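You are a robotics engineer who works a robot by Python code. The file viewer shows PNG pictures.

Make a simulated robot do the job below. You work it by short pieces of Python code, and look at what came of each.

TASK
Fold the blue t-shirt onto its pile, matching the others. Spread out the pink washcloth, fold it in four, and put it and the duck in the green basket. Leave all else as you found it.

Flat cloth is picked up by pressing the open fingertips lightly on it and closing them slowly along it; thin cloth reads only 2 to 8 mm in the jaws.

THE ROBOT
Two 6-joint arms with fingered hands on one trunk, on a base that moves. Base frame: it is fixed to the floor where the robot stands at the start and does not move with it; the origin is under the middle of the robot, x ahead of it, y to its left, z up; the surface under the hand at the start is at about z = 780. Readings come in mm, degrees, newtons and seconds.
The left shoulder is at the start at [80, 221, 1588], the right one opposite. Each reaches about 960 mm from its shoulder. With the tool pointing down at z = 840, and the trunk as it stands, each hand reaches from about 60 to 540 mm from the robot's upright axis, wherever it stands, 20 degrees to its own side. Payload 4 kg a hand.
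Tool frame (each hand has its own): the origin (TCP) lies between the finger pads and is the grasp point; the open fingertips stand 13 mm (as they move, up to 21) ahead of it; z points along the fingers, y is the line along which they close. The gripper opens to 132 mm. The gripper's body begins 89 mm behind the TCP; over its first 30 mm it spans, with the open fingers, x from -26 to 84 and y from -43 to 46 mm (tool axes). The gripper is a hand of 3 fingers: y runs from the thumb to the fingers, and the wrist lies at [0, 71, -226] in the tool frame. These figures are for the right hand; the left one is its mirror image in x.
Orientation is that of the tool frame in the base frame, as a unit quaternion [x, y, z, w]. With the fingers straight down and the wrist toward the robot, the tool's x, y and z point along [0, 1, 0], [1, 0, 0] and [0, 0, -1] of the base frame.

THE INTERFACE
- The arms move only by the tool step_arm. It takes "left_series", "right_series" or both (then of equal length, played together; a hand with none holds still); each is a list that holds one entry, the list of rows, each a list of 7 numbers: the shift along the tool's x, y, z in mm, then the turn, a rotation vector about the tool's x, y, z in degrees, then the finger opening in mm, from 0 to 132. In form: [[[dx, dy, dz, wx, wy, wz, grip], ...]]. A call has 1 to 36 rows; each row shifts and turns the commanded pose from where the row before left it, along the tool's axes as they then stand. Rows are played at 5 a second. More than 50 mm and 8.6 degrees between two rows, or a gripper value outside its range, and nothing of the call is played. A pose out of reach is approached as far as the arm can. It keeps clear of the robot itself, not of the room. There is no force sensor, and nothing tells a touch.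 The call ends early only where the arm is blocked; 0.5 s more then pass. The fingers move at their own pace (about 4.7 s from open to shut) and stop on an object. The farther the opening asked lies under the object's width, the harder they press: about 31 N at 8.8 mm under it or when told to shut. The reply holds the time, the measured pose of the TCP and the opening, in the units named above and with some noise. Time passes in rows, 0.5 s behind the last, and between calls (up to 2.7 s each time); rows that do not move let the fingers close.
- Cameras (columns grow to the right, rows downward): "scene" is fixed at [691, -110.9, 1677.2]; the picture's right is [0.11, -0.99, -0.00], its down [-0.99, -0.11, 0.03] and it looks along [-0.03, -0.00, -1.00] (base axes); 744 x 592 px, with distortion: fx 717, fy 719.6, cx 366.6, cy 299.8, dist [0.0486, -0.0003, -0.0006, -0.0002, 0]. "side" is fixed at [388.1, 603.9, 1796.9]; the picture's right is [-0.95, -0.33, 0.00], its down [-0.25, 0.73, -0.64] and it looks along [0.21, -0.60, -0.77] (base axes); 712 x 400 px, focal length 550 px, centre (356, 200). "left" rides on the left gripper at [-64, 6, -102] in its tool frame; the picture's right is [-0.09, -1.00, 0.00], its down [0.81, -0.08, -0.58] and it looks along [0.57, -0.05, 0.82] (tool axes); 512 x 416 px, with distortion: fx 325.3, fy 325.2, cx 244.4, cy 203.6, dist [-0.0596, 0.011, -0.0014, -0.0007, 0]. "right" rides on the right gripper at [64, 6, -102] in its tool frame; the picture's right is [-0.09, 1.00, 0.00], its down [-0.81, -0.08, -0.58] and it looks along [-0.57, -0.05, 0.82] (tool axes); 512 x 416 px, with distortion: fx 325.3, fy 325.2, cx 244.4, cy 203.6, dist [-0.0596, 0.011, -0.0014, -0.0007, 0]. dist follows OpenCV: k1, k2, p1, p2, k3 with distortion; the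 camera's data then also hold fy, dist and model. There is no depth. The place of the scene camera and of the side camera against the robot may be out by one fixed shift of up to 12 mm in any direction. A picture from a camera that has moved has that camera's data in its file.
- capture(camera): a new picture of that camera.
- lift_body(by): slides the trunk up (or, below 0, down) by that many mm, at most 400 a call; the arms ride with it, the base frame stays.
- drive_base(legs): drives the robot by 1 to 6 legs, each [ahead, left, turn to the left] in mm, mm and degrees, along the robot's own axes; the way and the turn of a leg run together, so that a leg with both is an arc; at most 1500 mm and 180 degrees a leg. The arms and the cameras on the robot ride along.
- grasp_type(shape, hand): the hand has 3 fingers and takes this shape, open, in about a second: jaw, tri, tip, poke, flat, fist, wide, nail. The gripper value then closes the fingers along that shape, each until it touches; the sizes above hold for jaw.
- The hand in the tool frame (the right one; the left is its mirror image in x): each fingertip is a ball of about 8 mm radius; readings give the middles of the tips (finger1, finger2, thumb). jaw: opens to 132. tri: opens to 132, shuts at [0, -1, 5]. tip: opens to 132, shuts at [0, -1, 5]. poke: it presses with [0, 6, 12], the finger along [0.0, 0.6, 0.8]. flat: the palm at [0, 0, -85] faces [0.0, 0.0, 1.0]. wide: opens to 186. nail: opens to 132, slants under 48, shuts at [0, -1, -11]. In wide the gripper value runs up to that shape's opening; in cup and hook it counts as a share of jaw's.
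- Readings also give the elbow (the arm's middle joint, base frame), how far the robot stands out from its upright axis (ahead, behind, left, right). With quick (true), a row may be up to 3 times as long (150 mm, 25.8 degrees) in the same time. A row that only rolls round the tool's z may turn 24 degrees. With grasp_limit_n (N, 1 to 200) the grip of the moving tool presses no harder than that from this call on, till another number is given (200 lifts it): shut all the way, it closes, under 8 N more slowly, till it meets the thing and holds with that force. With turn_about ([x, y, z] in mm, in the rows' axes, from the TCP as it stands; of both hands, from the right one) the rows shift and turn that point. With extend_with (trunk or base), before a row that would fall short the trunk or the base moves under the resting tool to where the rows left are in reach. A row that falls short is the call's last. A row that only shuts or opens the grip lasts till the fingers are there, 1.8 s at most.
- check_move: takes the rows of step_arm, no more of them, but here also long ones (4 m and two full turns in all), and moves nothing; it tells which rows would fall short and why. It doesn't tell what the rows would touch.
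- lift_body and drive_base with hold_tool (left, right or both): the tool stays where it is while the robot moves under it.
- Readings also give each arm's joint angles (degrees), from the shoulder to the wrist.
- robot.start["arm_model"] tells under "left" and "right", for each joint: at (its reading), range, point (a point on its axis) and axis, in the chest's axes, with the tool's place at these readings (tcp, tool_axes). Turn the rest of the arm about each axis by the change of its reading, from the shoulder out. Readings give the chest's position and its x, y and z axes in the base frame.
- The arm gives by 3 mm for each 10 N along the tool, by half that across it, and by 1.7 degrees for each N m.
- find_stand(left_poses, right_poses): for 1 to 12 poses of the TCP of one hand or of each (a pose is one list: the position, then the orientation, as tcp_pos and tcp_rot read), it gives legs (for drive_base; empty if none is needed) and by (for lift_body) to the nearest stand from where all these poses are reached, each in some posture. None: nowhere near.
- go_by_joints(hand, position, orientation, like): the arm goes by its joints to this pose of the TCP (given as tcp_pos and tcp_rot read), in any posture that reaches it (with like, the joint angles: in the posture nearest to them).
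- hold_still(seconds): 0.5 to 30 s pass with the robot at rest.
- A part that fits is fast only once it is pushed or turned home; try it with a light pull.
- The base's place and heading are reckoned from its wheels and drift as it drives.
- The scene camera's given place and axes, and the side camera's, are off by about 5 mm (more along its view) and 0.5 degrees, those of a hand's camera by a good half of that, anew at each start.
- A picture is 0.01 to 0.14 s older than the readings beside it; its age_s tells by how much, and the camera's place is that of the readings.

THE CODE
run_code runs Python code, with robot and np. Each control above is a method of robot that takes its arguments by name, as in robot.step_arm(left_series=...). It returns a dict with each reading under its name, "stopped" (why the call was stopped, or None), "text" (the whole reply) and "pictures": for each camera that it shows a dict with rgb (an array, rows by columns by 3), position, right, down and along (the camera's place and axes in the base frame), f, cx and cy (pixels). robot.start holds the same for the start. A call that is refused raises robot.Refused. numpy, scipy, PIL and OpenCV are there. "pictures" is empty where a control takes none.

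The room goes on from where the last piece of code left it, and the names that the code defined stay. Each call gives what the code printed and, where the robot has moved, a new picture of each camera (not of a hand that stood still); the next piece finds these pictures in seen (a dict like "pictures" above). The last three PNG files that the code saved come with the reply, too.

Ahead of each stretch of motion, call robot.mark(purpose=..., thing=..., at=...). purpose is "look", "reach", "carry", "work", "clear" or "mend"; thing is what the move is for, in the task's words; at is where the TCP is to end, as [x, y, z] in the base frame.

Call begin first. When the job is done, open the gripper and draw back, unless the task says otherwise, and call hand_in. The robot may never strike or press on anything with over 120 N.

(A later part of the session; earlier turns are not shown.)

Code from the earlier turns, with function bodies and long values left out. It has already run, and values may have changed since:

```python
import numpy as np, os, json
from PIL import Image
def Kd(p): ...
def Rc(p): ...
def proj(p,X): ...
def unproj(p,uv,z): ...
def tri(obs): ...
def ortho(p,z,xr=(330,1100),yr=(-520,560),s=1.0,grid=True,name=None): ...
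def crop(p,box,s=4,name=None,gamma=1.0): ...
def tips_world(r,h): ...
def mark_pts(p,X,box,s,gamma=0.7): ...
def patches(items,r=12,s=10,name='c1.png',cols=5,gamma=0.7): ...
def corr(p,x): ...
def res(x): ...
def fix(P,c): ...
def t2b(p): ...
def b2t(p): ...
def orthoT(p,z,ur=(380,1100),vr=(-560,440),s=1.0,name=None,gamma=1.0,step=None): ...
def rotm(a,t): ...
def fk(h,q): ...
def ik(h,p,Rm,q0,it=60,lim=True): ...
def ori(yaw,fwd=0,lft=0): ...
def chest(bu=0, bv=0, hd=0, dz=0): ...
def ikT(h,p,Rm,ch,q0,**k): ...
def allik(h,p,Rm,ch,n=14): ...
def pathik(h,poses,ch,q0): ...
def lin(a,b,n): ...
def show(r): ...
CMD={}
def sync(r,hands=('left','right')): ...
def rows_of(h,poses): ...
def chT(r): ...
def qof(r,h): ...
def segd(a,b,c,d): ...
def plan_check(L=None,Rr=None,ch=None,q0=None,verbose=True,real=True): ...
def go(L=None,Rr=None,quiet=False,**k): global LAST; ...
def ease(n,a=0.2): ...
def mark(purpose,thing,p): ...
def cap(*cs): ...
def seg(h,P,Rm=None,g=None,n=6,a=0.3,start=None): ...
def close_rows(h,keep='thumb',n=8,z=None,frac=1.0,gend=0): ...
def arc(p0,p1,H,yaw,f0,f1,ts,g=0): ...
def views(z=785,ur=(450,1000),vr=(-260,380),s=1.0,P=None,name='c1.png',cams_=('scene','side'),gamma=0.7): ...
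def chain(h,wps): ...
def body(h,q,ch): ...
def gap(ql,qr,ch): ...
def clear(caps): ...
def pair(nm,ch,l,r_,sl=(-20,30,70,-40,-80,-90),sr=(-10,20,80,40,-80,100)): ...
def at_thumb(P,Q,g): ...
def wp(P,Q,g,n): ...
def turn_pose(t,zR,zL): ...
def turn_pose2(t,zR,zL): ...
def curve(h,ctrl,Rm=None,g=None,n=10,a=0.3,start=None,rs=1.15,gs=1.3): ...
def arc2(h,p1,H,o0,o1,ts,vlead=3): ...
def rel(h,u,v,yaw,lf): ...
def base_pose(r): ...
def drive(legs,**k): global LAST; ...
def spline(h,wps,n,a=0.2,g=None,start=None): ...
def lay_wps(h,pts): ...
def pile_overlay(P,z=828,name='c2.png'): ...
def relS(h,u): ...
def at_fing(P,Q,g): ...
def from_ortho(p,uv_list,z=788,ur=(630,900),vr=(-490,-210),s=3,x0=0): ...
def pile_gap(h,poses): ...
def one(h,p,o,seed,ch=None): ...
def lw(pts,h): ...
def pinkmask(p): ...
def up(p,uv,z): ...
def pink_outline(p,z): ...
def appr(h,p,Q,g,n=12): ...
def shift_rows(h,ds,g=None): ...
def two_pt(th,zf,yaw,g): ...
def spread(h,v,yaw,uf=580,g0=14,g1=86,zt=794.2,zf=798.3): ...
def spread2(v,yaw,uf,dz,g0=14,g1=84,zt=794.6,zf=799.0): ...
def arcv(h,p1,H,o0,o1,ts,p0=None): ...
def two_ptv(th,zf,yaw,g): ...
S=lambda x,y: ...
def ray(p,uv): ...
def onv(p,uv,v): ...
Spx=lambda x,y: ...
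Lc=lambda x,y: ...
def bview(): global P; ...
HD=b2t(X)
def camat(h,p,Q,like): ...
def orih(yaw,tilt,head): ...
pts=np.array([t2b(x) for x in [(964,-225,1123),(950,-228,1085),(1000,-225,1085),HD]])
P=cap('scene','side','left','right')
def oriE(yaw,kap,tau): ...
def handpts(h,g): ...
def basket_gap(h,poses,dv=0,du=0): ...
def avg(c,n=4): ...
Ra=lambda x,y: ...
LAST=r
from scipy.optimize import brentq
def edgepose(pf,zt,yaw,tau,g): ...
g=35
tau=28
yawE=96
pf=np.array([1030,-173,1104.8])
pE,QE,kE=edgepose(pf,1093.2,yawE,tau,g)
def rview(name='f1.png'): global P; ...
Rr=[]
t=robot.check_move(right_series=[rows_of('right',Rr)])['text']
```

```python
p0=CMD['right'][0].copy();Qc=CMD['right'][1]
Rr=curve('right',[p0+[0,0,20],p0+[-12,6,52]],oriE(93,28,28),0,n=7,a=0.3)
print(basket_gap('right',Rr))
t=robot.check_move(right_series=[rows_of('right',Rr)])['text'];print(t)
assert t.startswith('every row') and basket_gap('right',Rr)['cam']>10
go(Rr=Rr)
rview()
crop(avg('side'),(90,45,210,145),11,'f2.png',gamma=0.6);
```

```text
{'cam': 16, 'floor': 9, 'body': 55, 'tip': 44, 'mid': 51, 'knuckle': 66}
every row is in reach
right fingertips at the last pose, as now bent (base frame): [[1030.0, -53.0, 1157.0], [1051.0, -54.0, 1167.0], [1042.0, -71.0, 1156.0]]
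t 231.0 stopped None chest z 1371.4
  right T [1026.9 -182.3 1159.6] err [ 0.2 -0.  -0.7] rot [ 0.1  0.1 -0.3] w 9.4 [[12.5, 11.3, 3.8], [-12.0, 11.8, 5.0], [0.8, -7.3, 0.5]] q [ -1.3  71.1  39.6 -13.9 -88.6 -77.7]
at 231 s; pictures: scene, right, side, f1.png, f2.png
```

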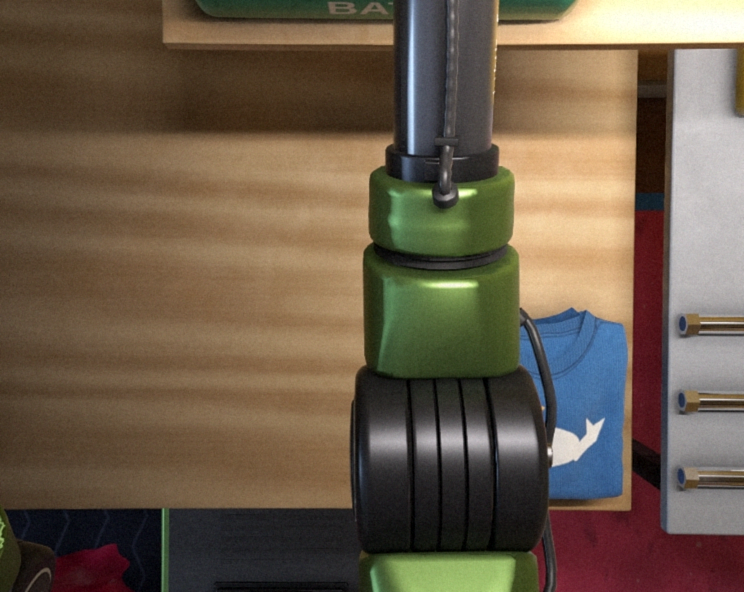

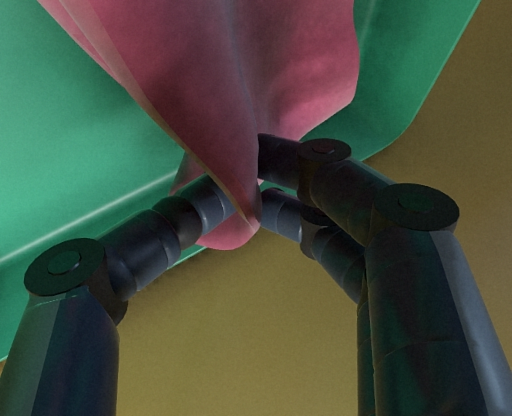

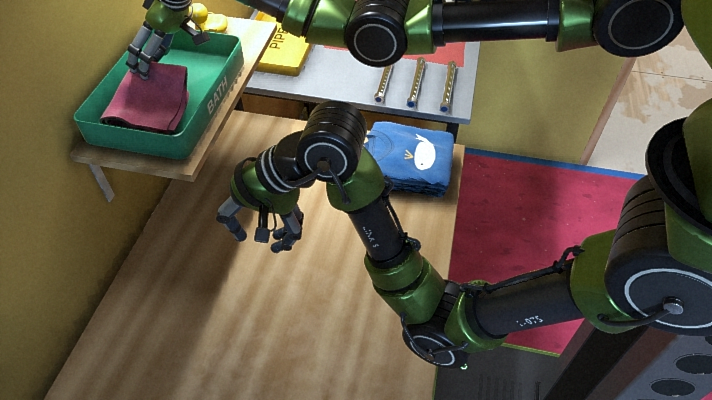

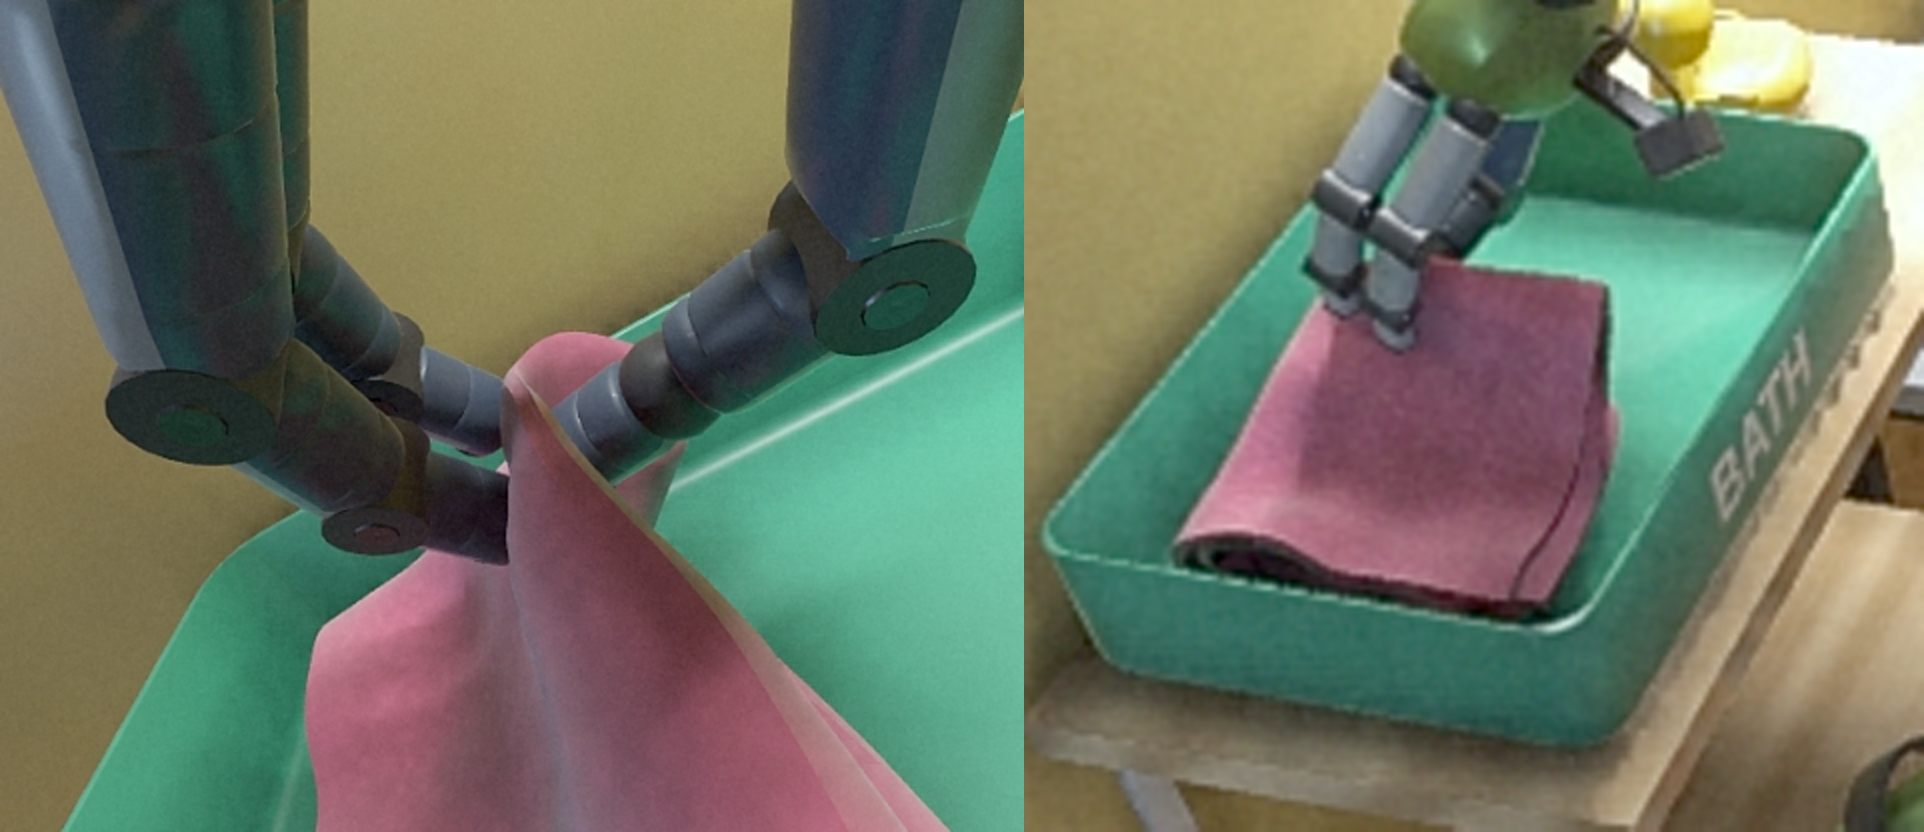

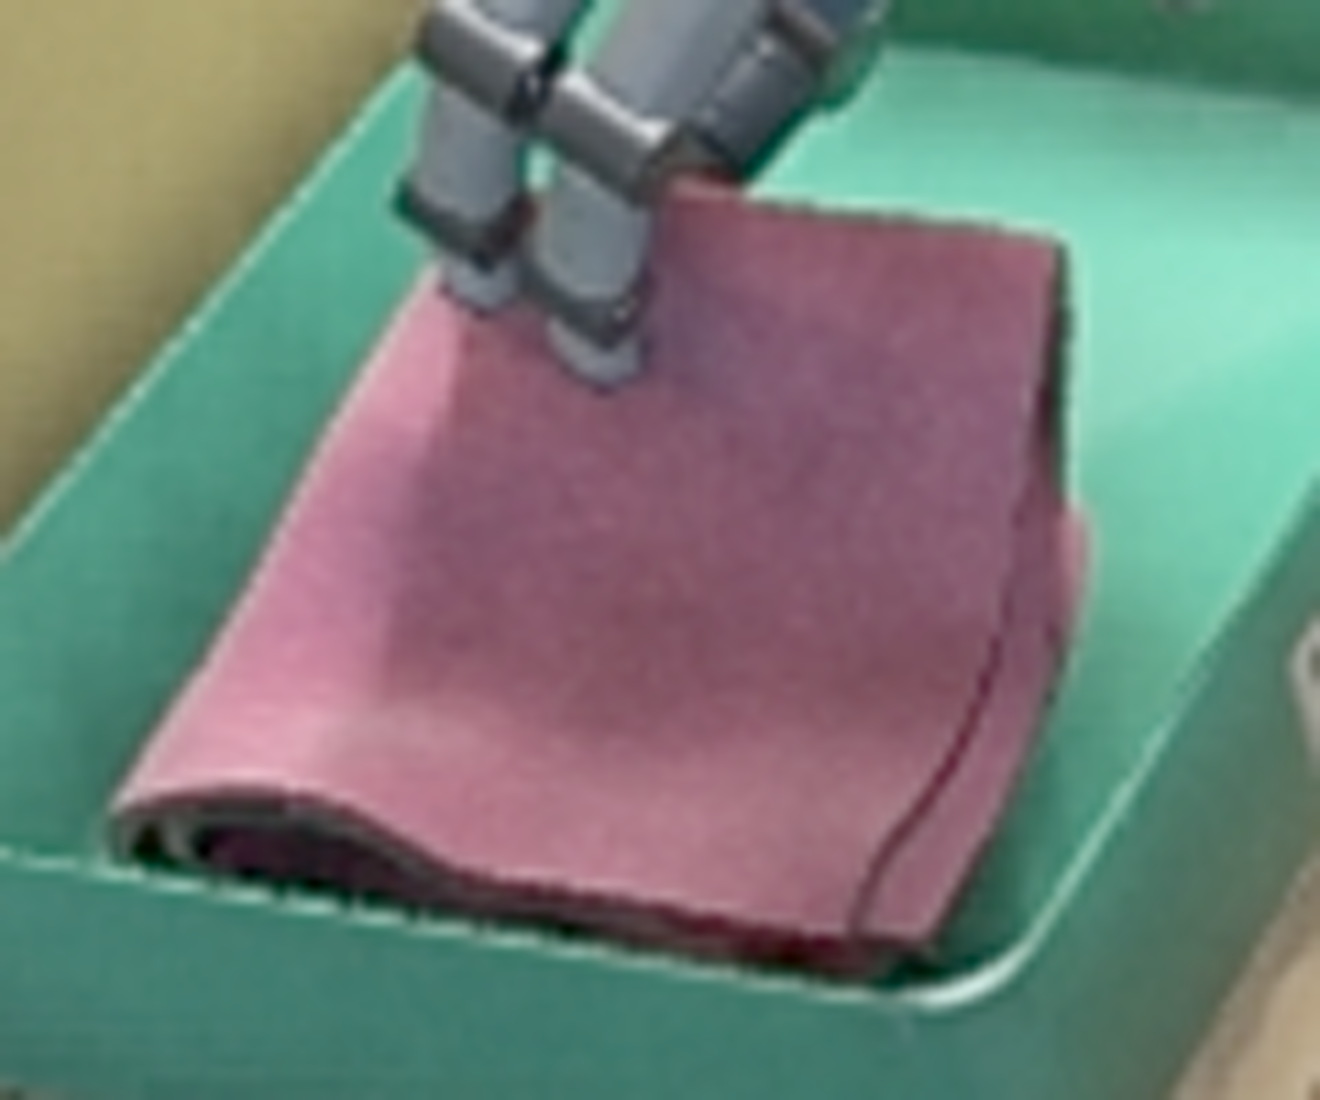

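```python
PS=avg('side');PR=avg('right')
for z in (1088,1100,1110): print(z,up(PS,(90+1080/11-.5,45+512/11-.5),z),up(PS,(90+1075/11-.5,45+650/11-.5),z))
Image.fromarray(np.hstack([orthoT(PS,1090,(900,1120),(-290,-60),4,None,0.6),orthoT(PR,1090,(900,1120),(-290,-60),4,None,0.6)])).save('f3.png')
Image.fromarray(np.ascontiguousarray(crop(PR,(0,0,300,270),4,gamma=0.6)[::-1,::-1])).save('f4.png')
print(b2t(PR['position']))
```

```text
1088 [ 970.8 -222.8 1088. ] [ 956.3 -187.1 1088. ]
1100 [ 962.2 -209.7 1100. ] [ 947.8 -174.5 1100. ]
1110 [ 954.9 -198.7 1110. ] [ 940.8 -164.1 1110. ]
[ 923.7 -210.1 1214.9]
at 231 s; pictures: f3.png, f4.png
```

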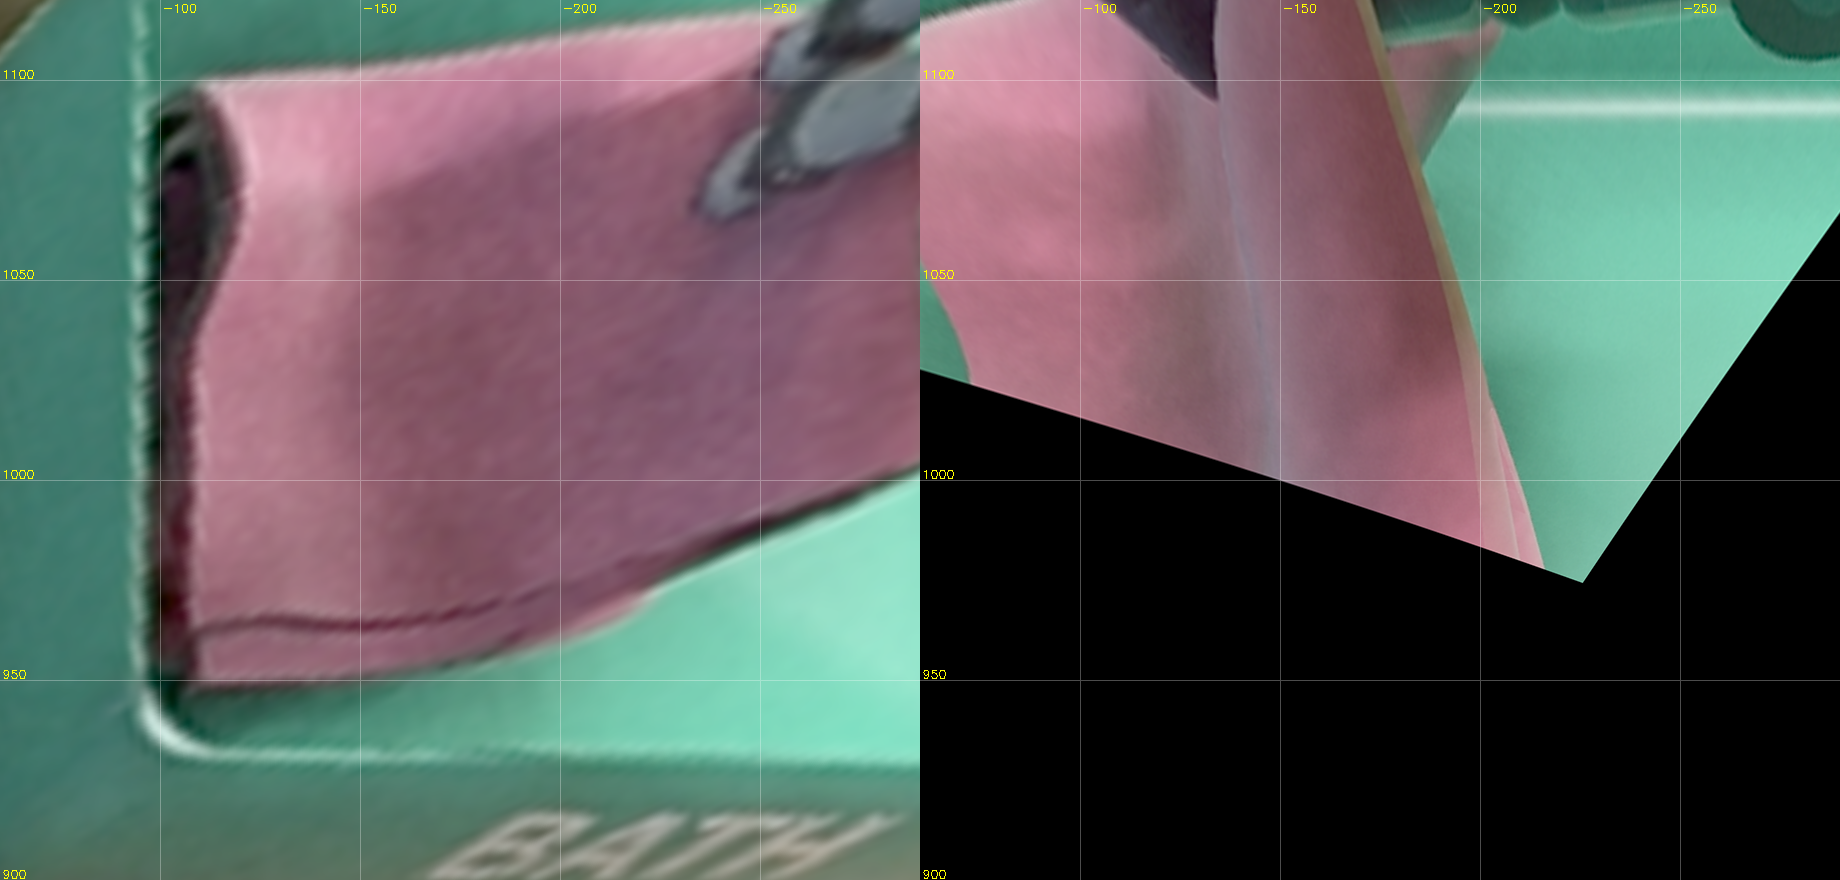

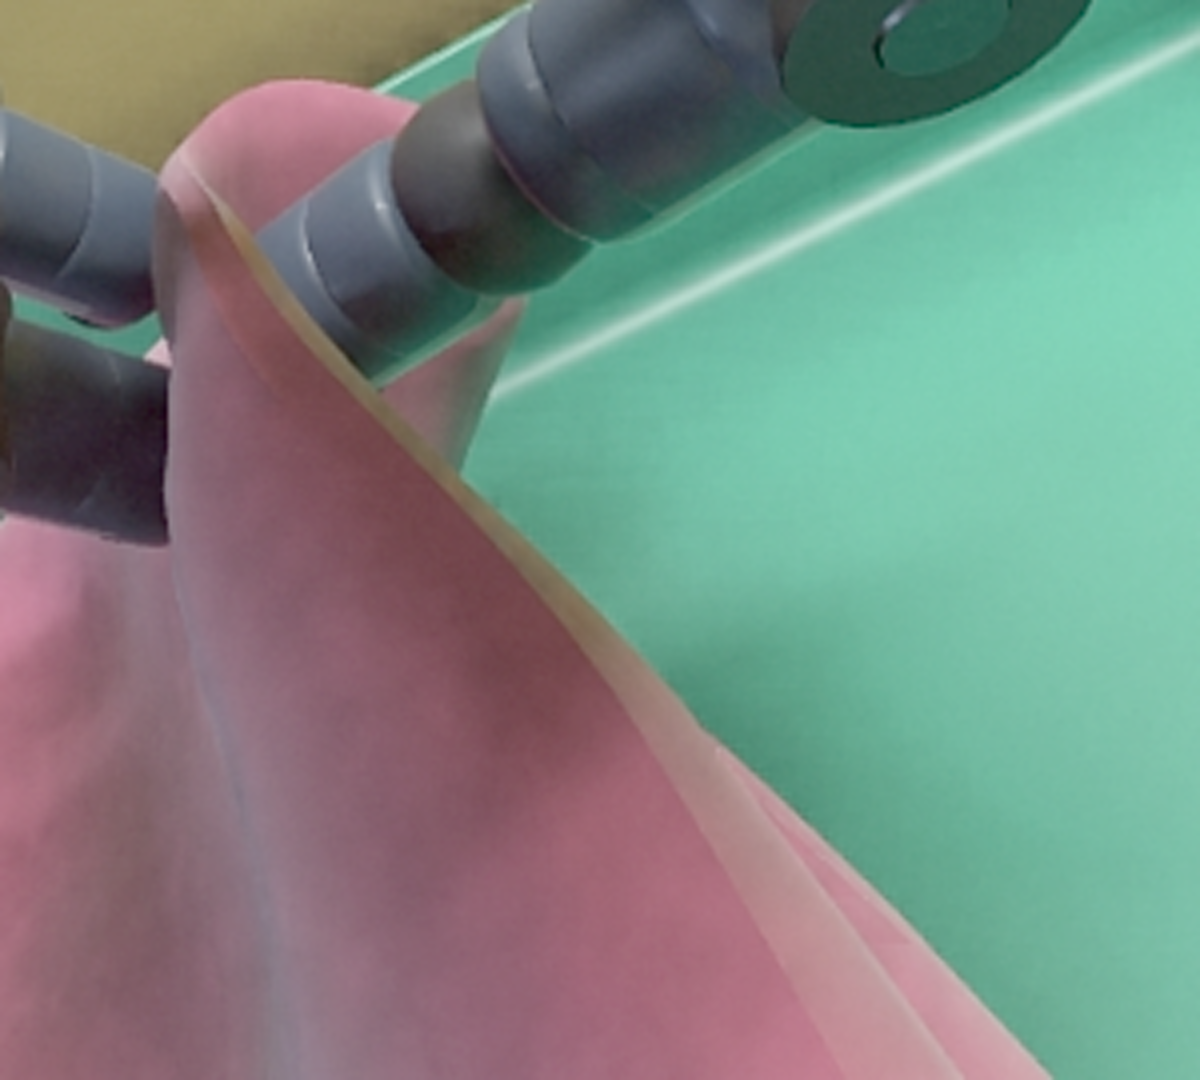

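```python
pf2=np.array([1026,-171,1106.8])
def fpose(pf,k,ta,g_,yaw=93):
    Q=oriE(yaw,k,ta);return (np.array(pf,float)-Q@np.array([12,8+max(g_,8)/2,5.2]),Q,g_)
e0=fpose(pf2,27,28,0)
Rr=curve('right',[e0[0]+[-3,1,25],e0[0]],e0[1],0,n=7,a=0.3)
for g_,k in [(6,26),(12,23),(18,20),(24,17.5),(30,15.5),(36,14),(41,13)]: Rr.append(fpose(pf2,k,28,g_))
for p,Q,g_ in Rr[6:]: print(g_,p.round(1),(p+Q@np.array([0,-9-max(g_,8)/2,4.3])).round(1))
st=[Rr[-1][0],Rr[-1][1],41]
Rr+=curve('right',[st[0]+[0,-3,45],(985,-275,1195),(975,-330,1215)],oriE(108,14,20),50,n=9,a=0.3,start=st)
print(basket_gap('right',Rr))
t=robot.check_move(right_series=[rows_of('right',Rr)])['text'];print(t)
assert t.startswith('every row') and basket_gap('right',Rr)['cam']>8
cm=camat('right',Rr[-1][0],Rr[-1][1],PR);print(b2t(cm['position']),proj(cm,pts).round().tolist())
```

```text
0 [1034.9 -185.9 1110.5] [1037.5 -195.6 1101.2]
6 [1034.9 -185.8 1110.7] [1037.5 -195.7 1101.6]
12 [1035.  -187.4 1110.7] [1037.7 -199.6 1101.4]
18 [1035.2 -190.  1110.6] [1038.  -205.5 1100.9]
24 [1035.3 -192.7 1110.5] [1038.3 -211.4 1100.6]
30 [1035.4 -195.4 1110.5] [1038.6 -217.4 1100.4]
36 [1035.6 -198.2 1110.4] [1038.9 -223.4 1100.2]
41 [1035.7 -200.6 1110.4] [1039.2 -228.3 1100. ]
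{'cam': 18, 'floor': 12, 'body': 55, 'tip': 48, 'mid': 50, 'knuckle': 55}
every row is in reach
right fingertips at the last pose, as now bent (base frame): [[991.0, -211.0, 1210.0], [1012.0, -202.0, 1218.0], [1009.0, -224.0, 1212.0]]
[ 888.1 -370.9 1287.6] [[365.0, 56.0], [344.0, 6.0], [319.0, 75.0], [21.0, 149.0]]
at 231 s; pictures: scene, side
```

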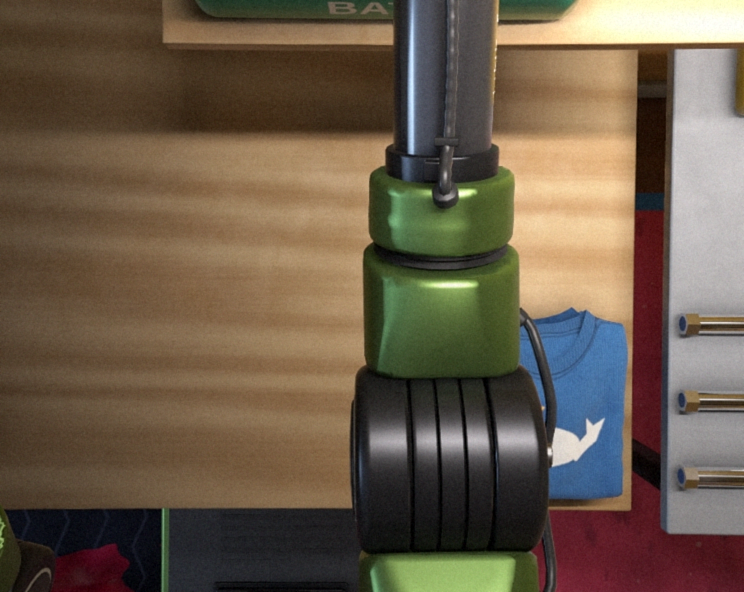

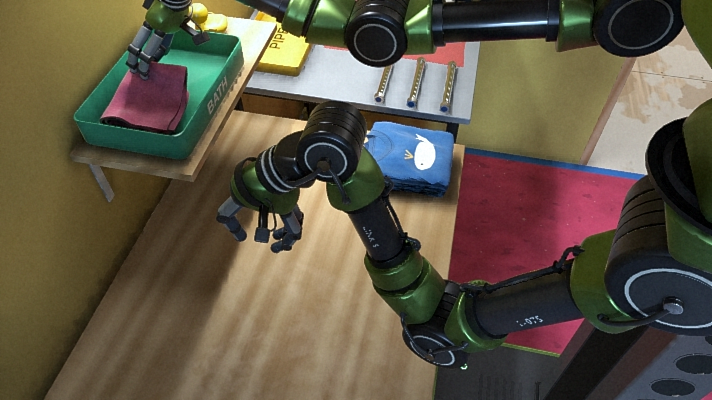

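```python
e0=fpose(pf2,25,28,0)
Rr=curve('right',[e0[0]+[-3,1,25],e0[0]],e0[1],0,n=7,a=0.3)
for g_,k in [(6,24),(12,21),(18,17.5),(24,15),(30,13),(36,11.5),(41,10.5)]: Rr.append(fpose(pf2,k,28,g_))
t=robot.check_move(right_series=[rows_of('right',Rr)])['text'];print(t,basket_gap('right',Rr))
assert t.startswith('every row') and basket_gap('right',Rr)['cam']>8
go(Rr=Rr)
print([b2t(t).round(1) for t in tips_world(LAST,'right')])
rview()
```

```text
every row is in reach
right fingertips at the last pose, as now bent (base frame): [[1041.0, -71.0, 1104.0], [1062.0, -69.0, 1116.0], [1053.0, -89.0, 1109.0]] {'cam': 18, 'floor': 14, 'body': 56, 'tip': 48, 'mid': 54, 'knuckle': 66}
t 234.4 stopped None chest z 1371.5
  right T [1036.  -200.8 1111.8] err [ 0.3 -0.4  0.1] rot [0.3 0.1 0.1] w 42.7 [[11.9, 34.7, 5.4], [-11.7, 27.7, 6.0], [-0.2, -28.5, 3.8]] q [ -4.9  71.1  31.5 -31.6 -80.5 -76.4]
[array([1026.1, -165.2, 1108.1]), array([1047.7, -172.9, 1117.2]), array([1039.5, -228. , 1103.3])]
at 234 s; pictures: scene, right, side, f1.png
```

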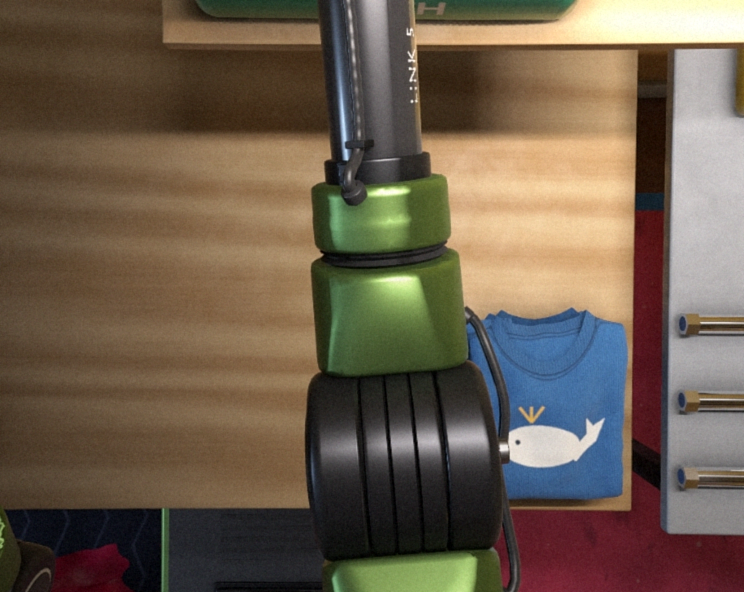

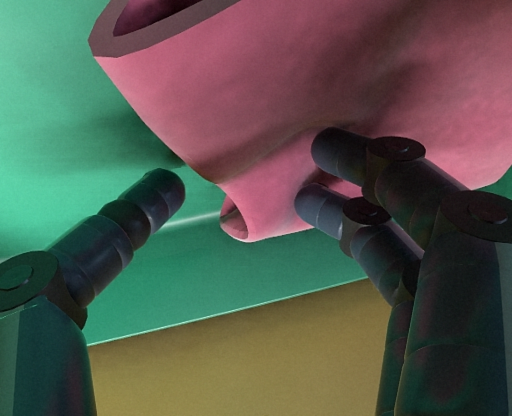

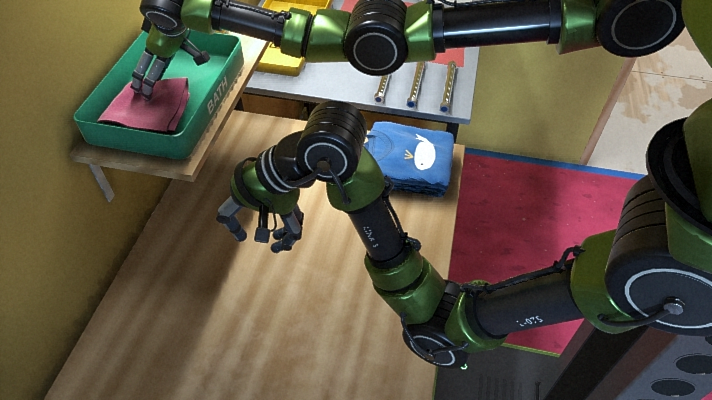

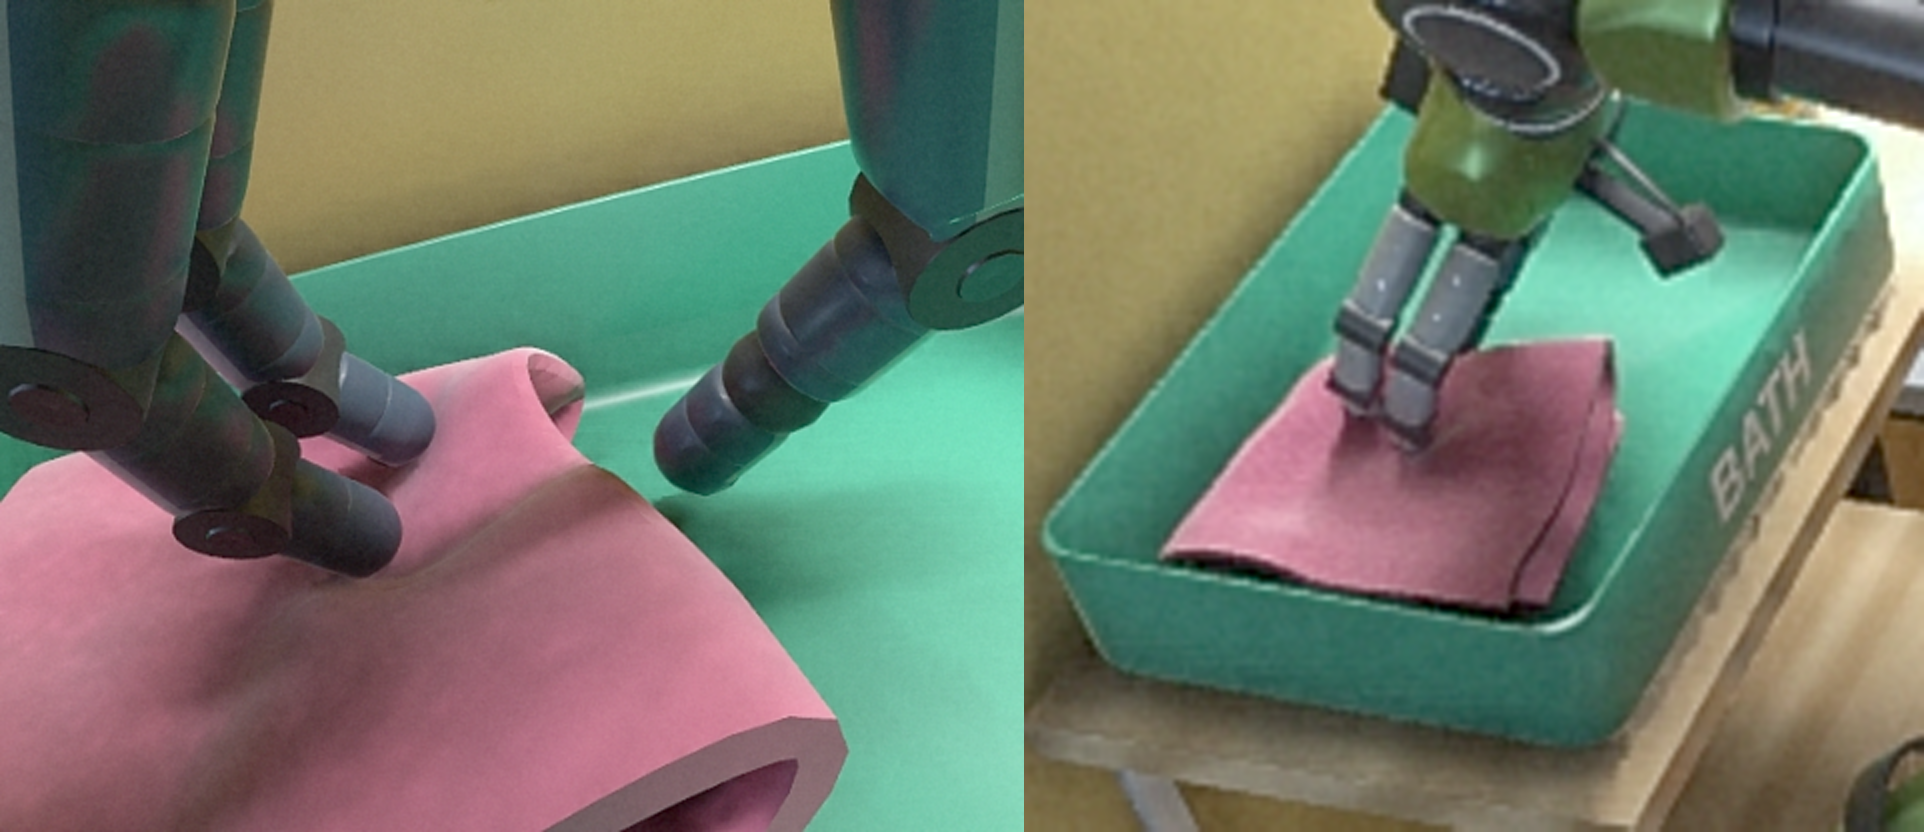

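```python
p0=CMD['right'][0]
Rr=curve('right',[p0+[0,-2,50],(985,-270,1200),(968,-365,1205)],oriE(110,14,20),52,n=10,a=0.3)
print(basket_gap('right',Rr))
t=robot.check_move(right_series=[rows_of('right',Rr)])['text'];print(t)
assert t.startswith('every row') and basket_gap('right',Rr)['cam']>8
mark('reach','duck',HD)
go(Rr=Rr)
PS=avg('side');PR=avg('right')
Image.fromarray(np.hstack([np.ascontiguousarray(crop(PR,(292,0,512,200),5,gamma=0.7)[::-1,::-1]),crop(PS,(95,55,195,155),10,gamma=0.7)])).save('f4.png')
```

```text
{'cam': 24, 'floor': 27, 'body': 62, 'tip': 41, 'mid': 47, 'knuckle': 57}
every row is in reach
right fingertips at the last pose, as now bent (base frame): [[978.0, -226.0, 1204.0], [1002.0, -223.0, 1210.0], [1016.0, -277.0, 1194.0]]
t 237.6 stopped None chest z 1371.5
  right T [ 967.6 -365.  1204. ] err [-0.4  0.  -1. ] rot [ 0.1  0.2 -0.3] w 50.8 [[11.9, 34.7, 5.4], [-11.8, 32.7, 6.3], [0.0, -35.8, 3.6]] q [  11.8   71.5   49.2  -14.1  -92.3 -116.2]
at 238 s; pictures: scene, right, side
```

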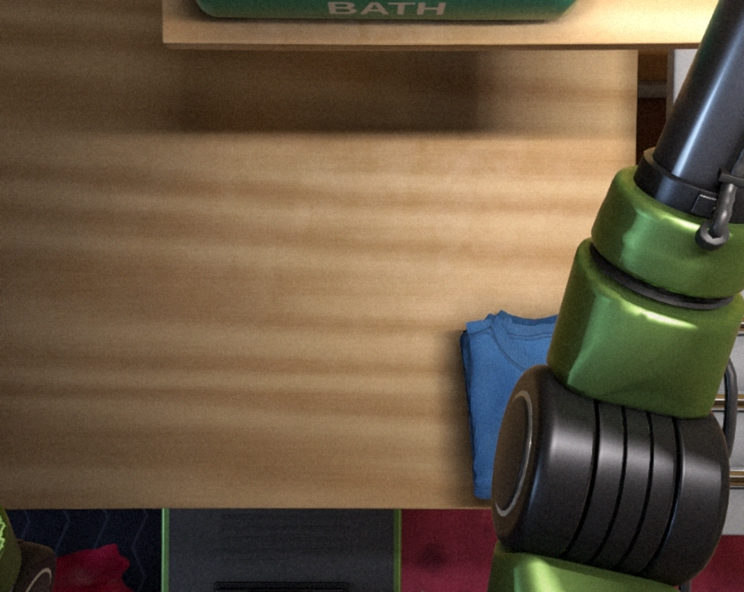

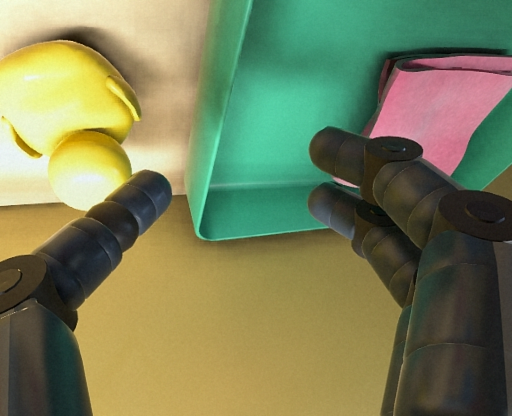

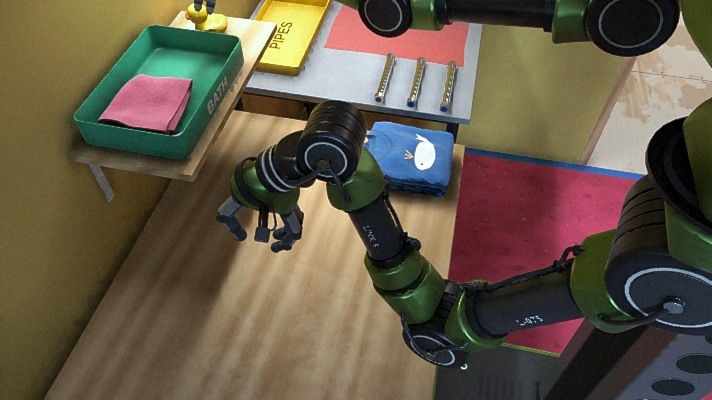

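```python
Image.fromarray(np.ascontiguousarray(crop(PR,(322,30,512,200),6,gamma=0.7)[::-1,::-1])).save('f5.png')
crop(PS,(90,60,205,145),11,'f6.png',gamma=0.7)
Image.fromarray(np.hstack([orthoT(PS,1100,(900,1120),(-290,-60),4,None,0.7),orthoT(PR,1100,(900,1120),(-290,-60),4,None,0.7)])).save('f7.png')
```

```text
at 238 s; pictures: f5.png, f6.png, f7.png
```

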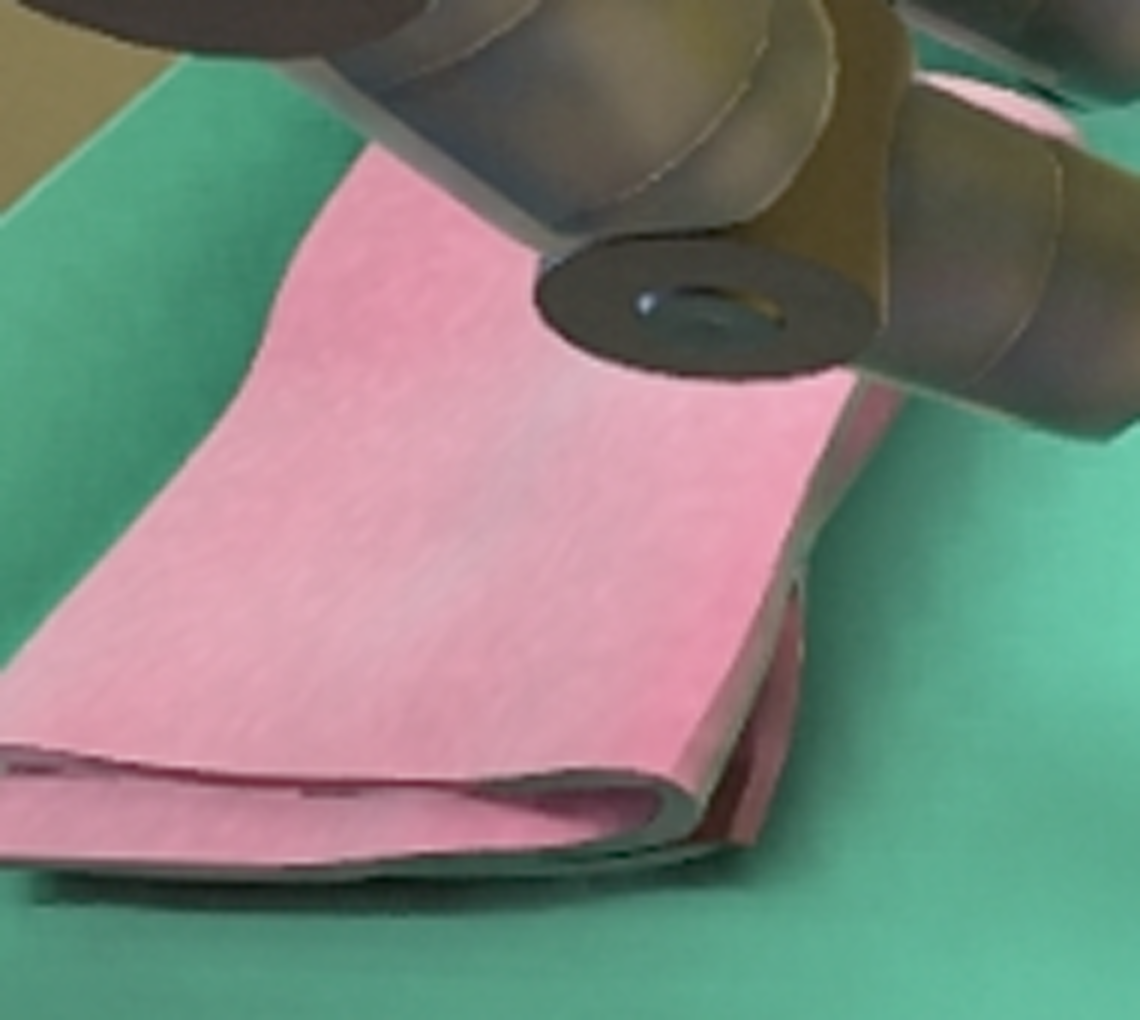

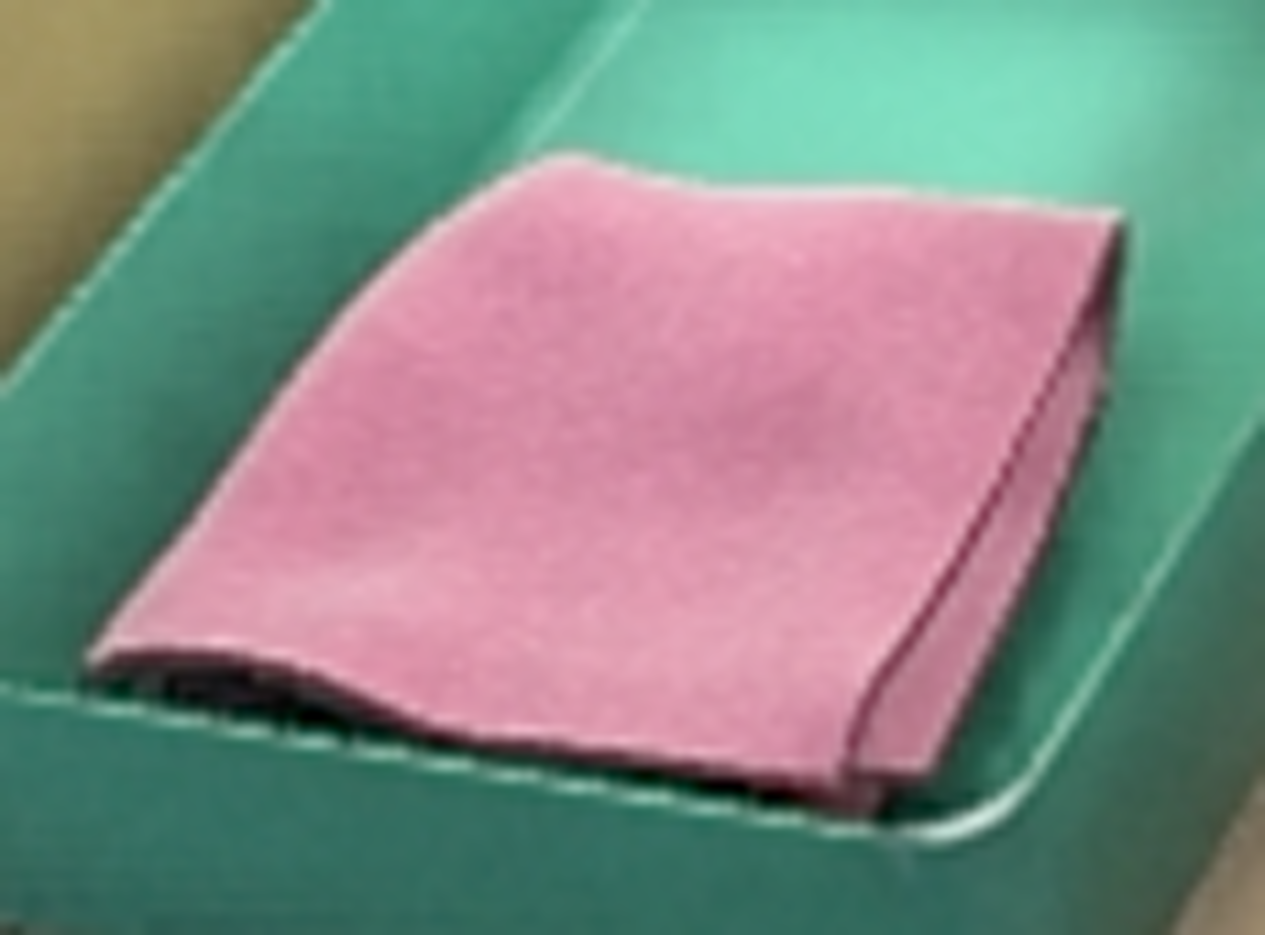

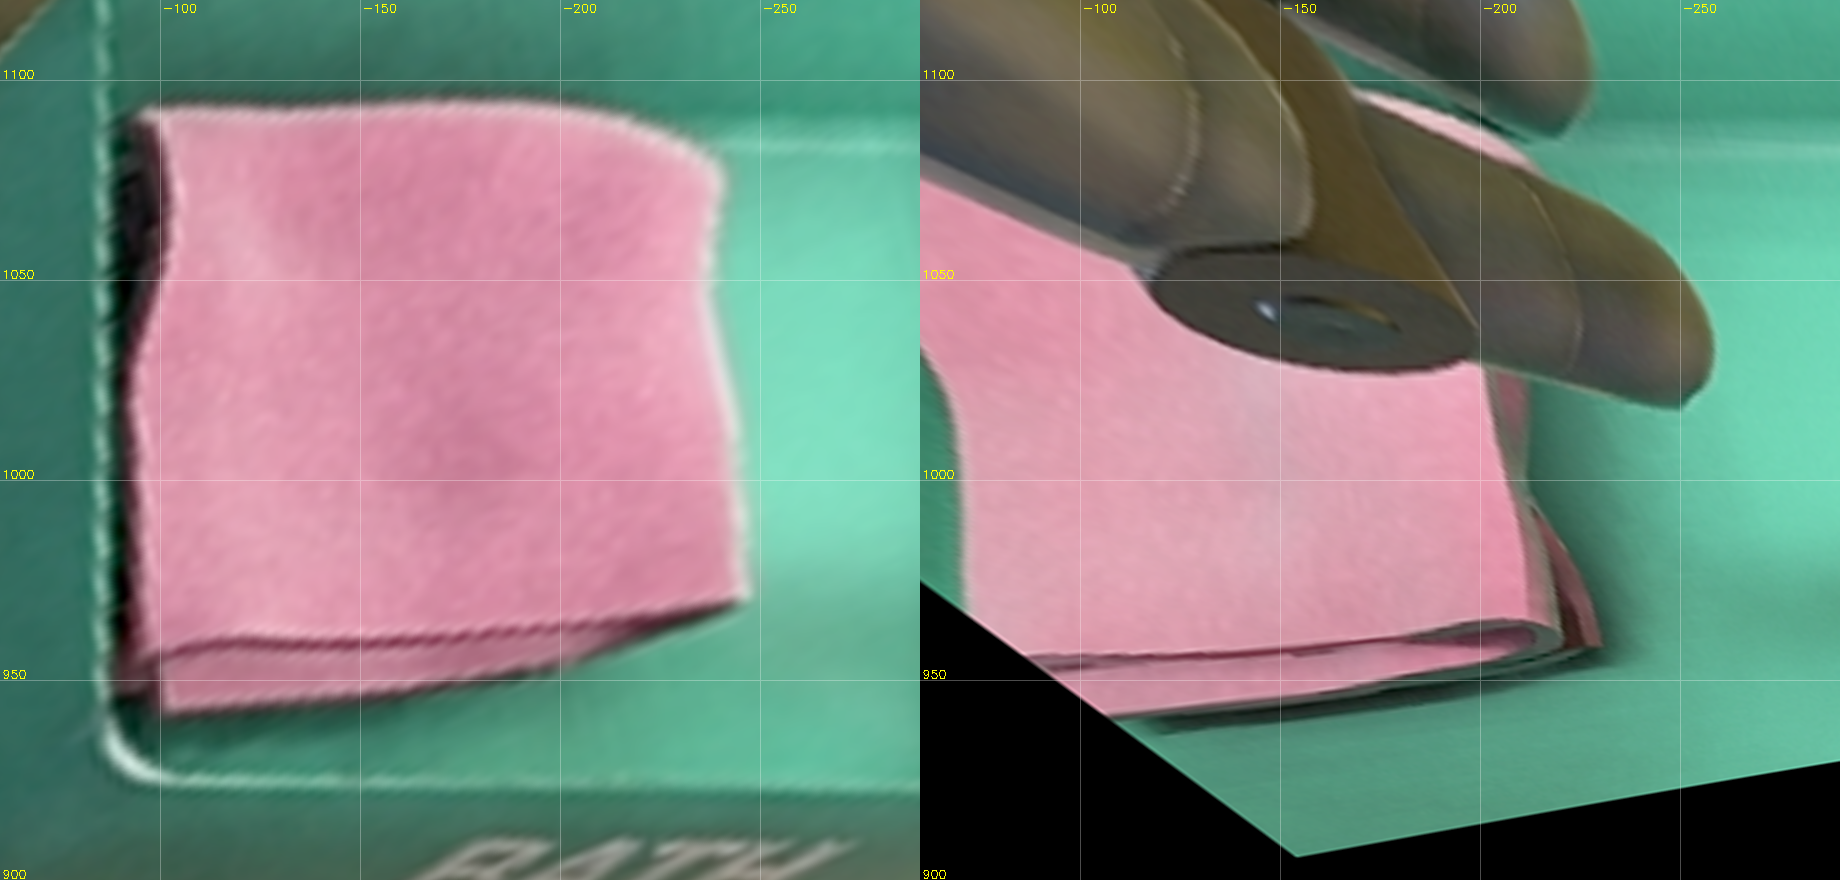

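```python
def fit_sphere(p,pxs,Rr_=21.55):
    from scipy.optimize import least_squares
    V=ray(p,pxs)
    def f(X): 
        d=X-p['position'];return np.linalg.norm(np.cross(V,d),axis=1)-Rr_
    return b2t(least_squares(f,t2b(HD)).x)
a=crop(PR,(30,115,160,225),8,'f5.png',gamma=1.2)
print(proj(PR,t2b(HD)))
QG=oriE(120,0,30)
pg=HD-QG[:,2]*3-QG[:,1]*0.8
for yaw,ta in [(120,30),(120,33),(115,30)]:
    q,e=ikT('right',pg,oriE(yaw,0,ta),chT(LAST),qof(LAST,'right'));print(yaw,ta,np.round(q),round(e,1))
    q,e=ikT('right',(1018,-288,1139),oriE(yaw-20,0,ta),chT(LAST),qof(LAST,'right'));print('  place',np.round(q),round(e,1))
```

```text
[[ 87.  167.5]]
120 30 [  15.   67.   41.  -12.  -61. -123.] 0.0
  place [  0.  62.  52. -35. -80. -94.] 0.1
120 33 [  16.   65.   45.  -10.  -60. -123.] 0.0
  place [  0.  59.  57. -35. -79. -93.] 0.0
115 30 [  15.   67.   42.  -16.  -63. -117.] 0.1
  place [ -1.  63.  50. -38. -82. -89.] 0.0
at 238 s; pictures: f5.png
```

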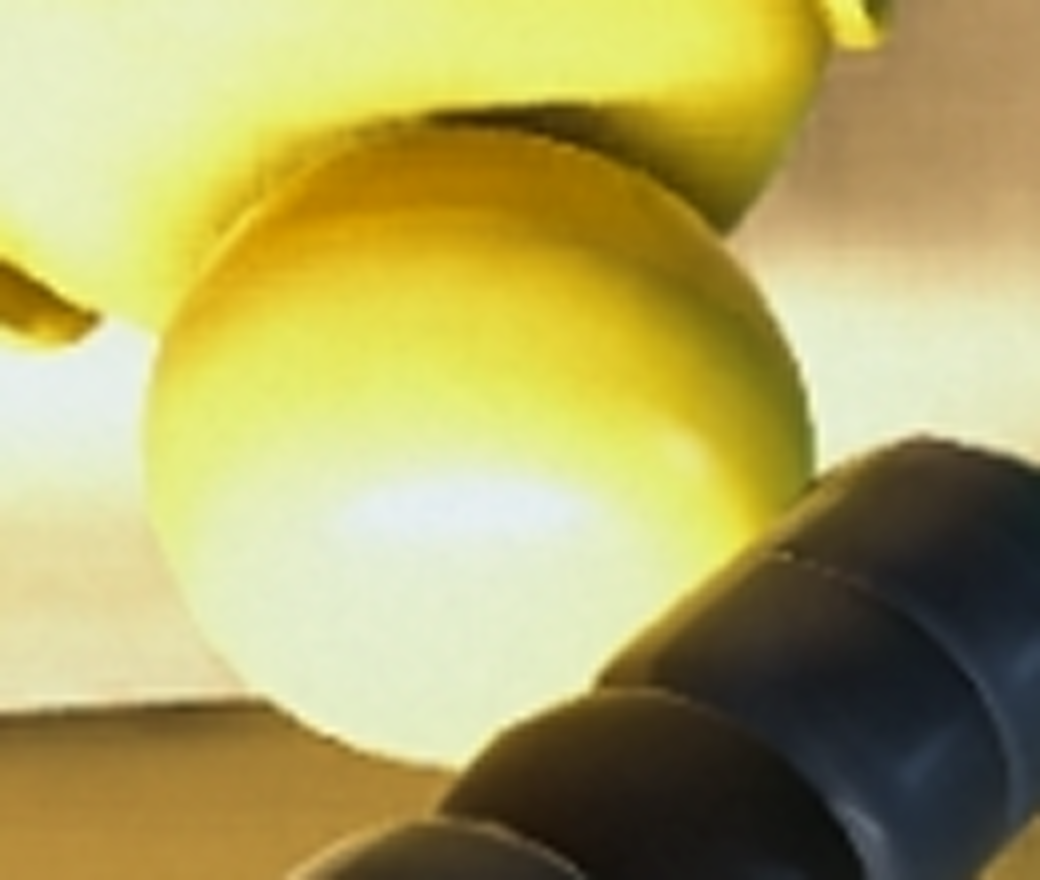

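```python
pxs=[(30+x/8-.5,115+y/8-.5) for x,y in [(144,440),(165,330),(240,215),(400,128),(540,135),(660,185),(765,295),(815,440),(180,595),(270,700),(420,765)]]
H2=fit_sphere(PR,pxs);print(H2)
HD2=up(PR,proj(PR,t2b(H2))[0],1133.5);print(HD2)
QG=oriE(120,0,27);pg=HD2-QG[:,2]*3-QG[:,1]*0.8-[0.7,0,-0.8]
zz=QG[:,2]
Rr=curve('right',[(972,-425,1212),pg-zz*70,pg],QG,64,n=11,a=0.3,rs=1.5,gs=2)
def duck_gap(ps):
    m=1e3
    for p,Q,g_ in ps:
        for t,rad,nm in handpts('right',g_): m=min(m,np.linalg.norm(p+Q@np.array(t,float)-HD2)-rad-21.6)
    return m
print(basket_gap('right',Rr),'head gap',duck_gap(Rr))
t=robot.check_move(right_series=[rows_of('right',Rr)])['text'];print(t)
assert t.startswith('every row') and duck_gap(Rr)>5 and min(basket_gap('right',Rr).values())>8
mark('reach','duck',pg)
go(Rr=Rr)
PR=cap('right')['right'];print(proj(PR,t2b(HD2)),[b2t(t).round(1) for t in tips_world(LAST,'right')])
```

```text
[1021.7 -421.9 1139.3]
[1027.6 -422.5 1133.5]
{'cam': 107, 'floor': 50, 'body': 74, 'tip': 18, 'mid': 15, 'knuckle': 26} head gap 11.362884550116966
every row is in reach
right fingertips at the last pose, as now bent (base frame): [[1040.0, -283.0, 1127.0], [1058.0, -271.0, 1137.0], [1089.0, -333.0, 1133.0]]
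t 240.2 stopped None chest z 1371.5
  right T [1026.  -425.  1136.9] err [-0.1 -1.1 -0.1] rot [ 0.1  0.  -0.2] w 63.3 [[12.6, 39.8, 5.3], [-11.6, 39.5, 5.8], [-0.3, -41.5, 3.2]] q [  14.8   69.6   37.6  -13.9  -62.1 -123.2]
[[247.  184.2]] [array([ 998.5, -394.8, 1126.5]), array([1017.6, -384.3, 1137.1]), array([1048.1, -460.1, 1134.1])]
at 240 s; pictures: scene, right, side
```

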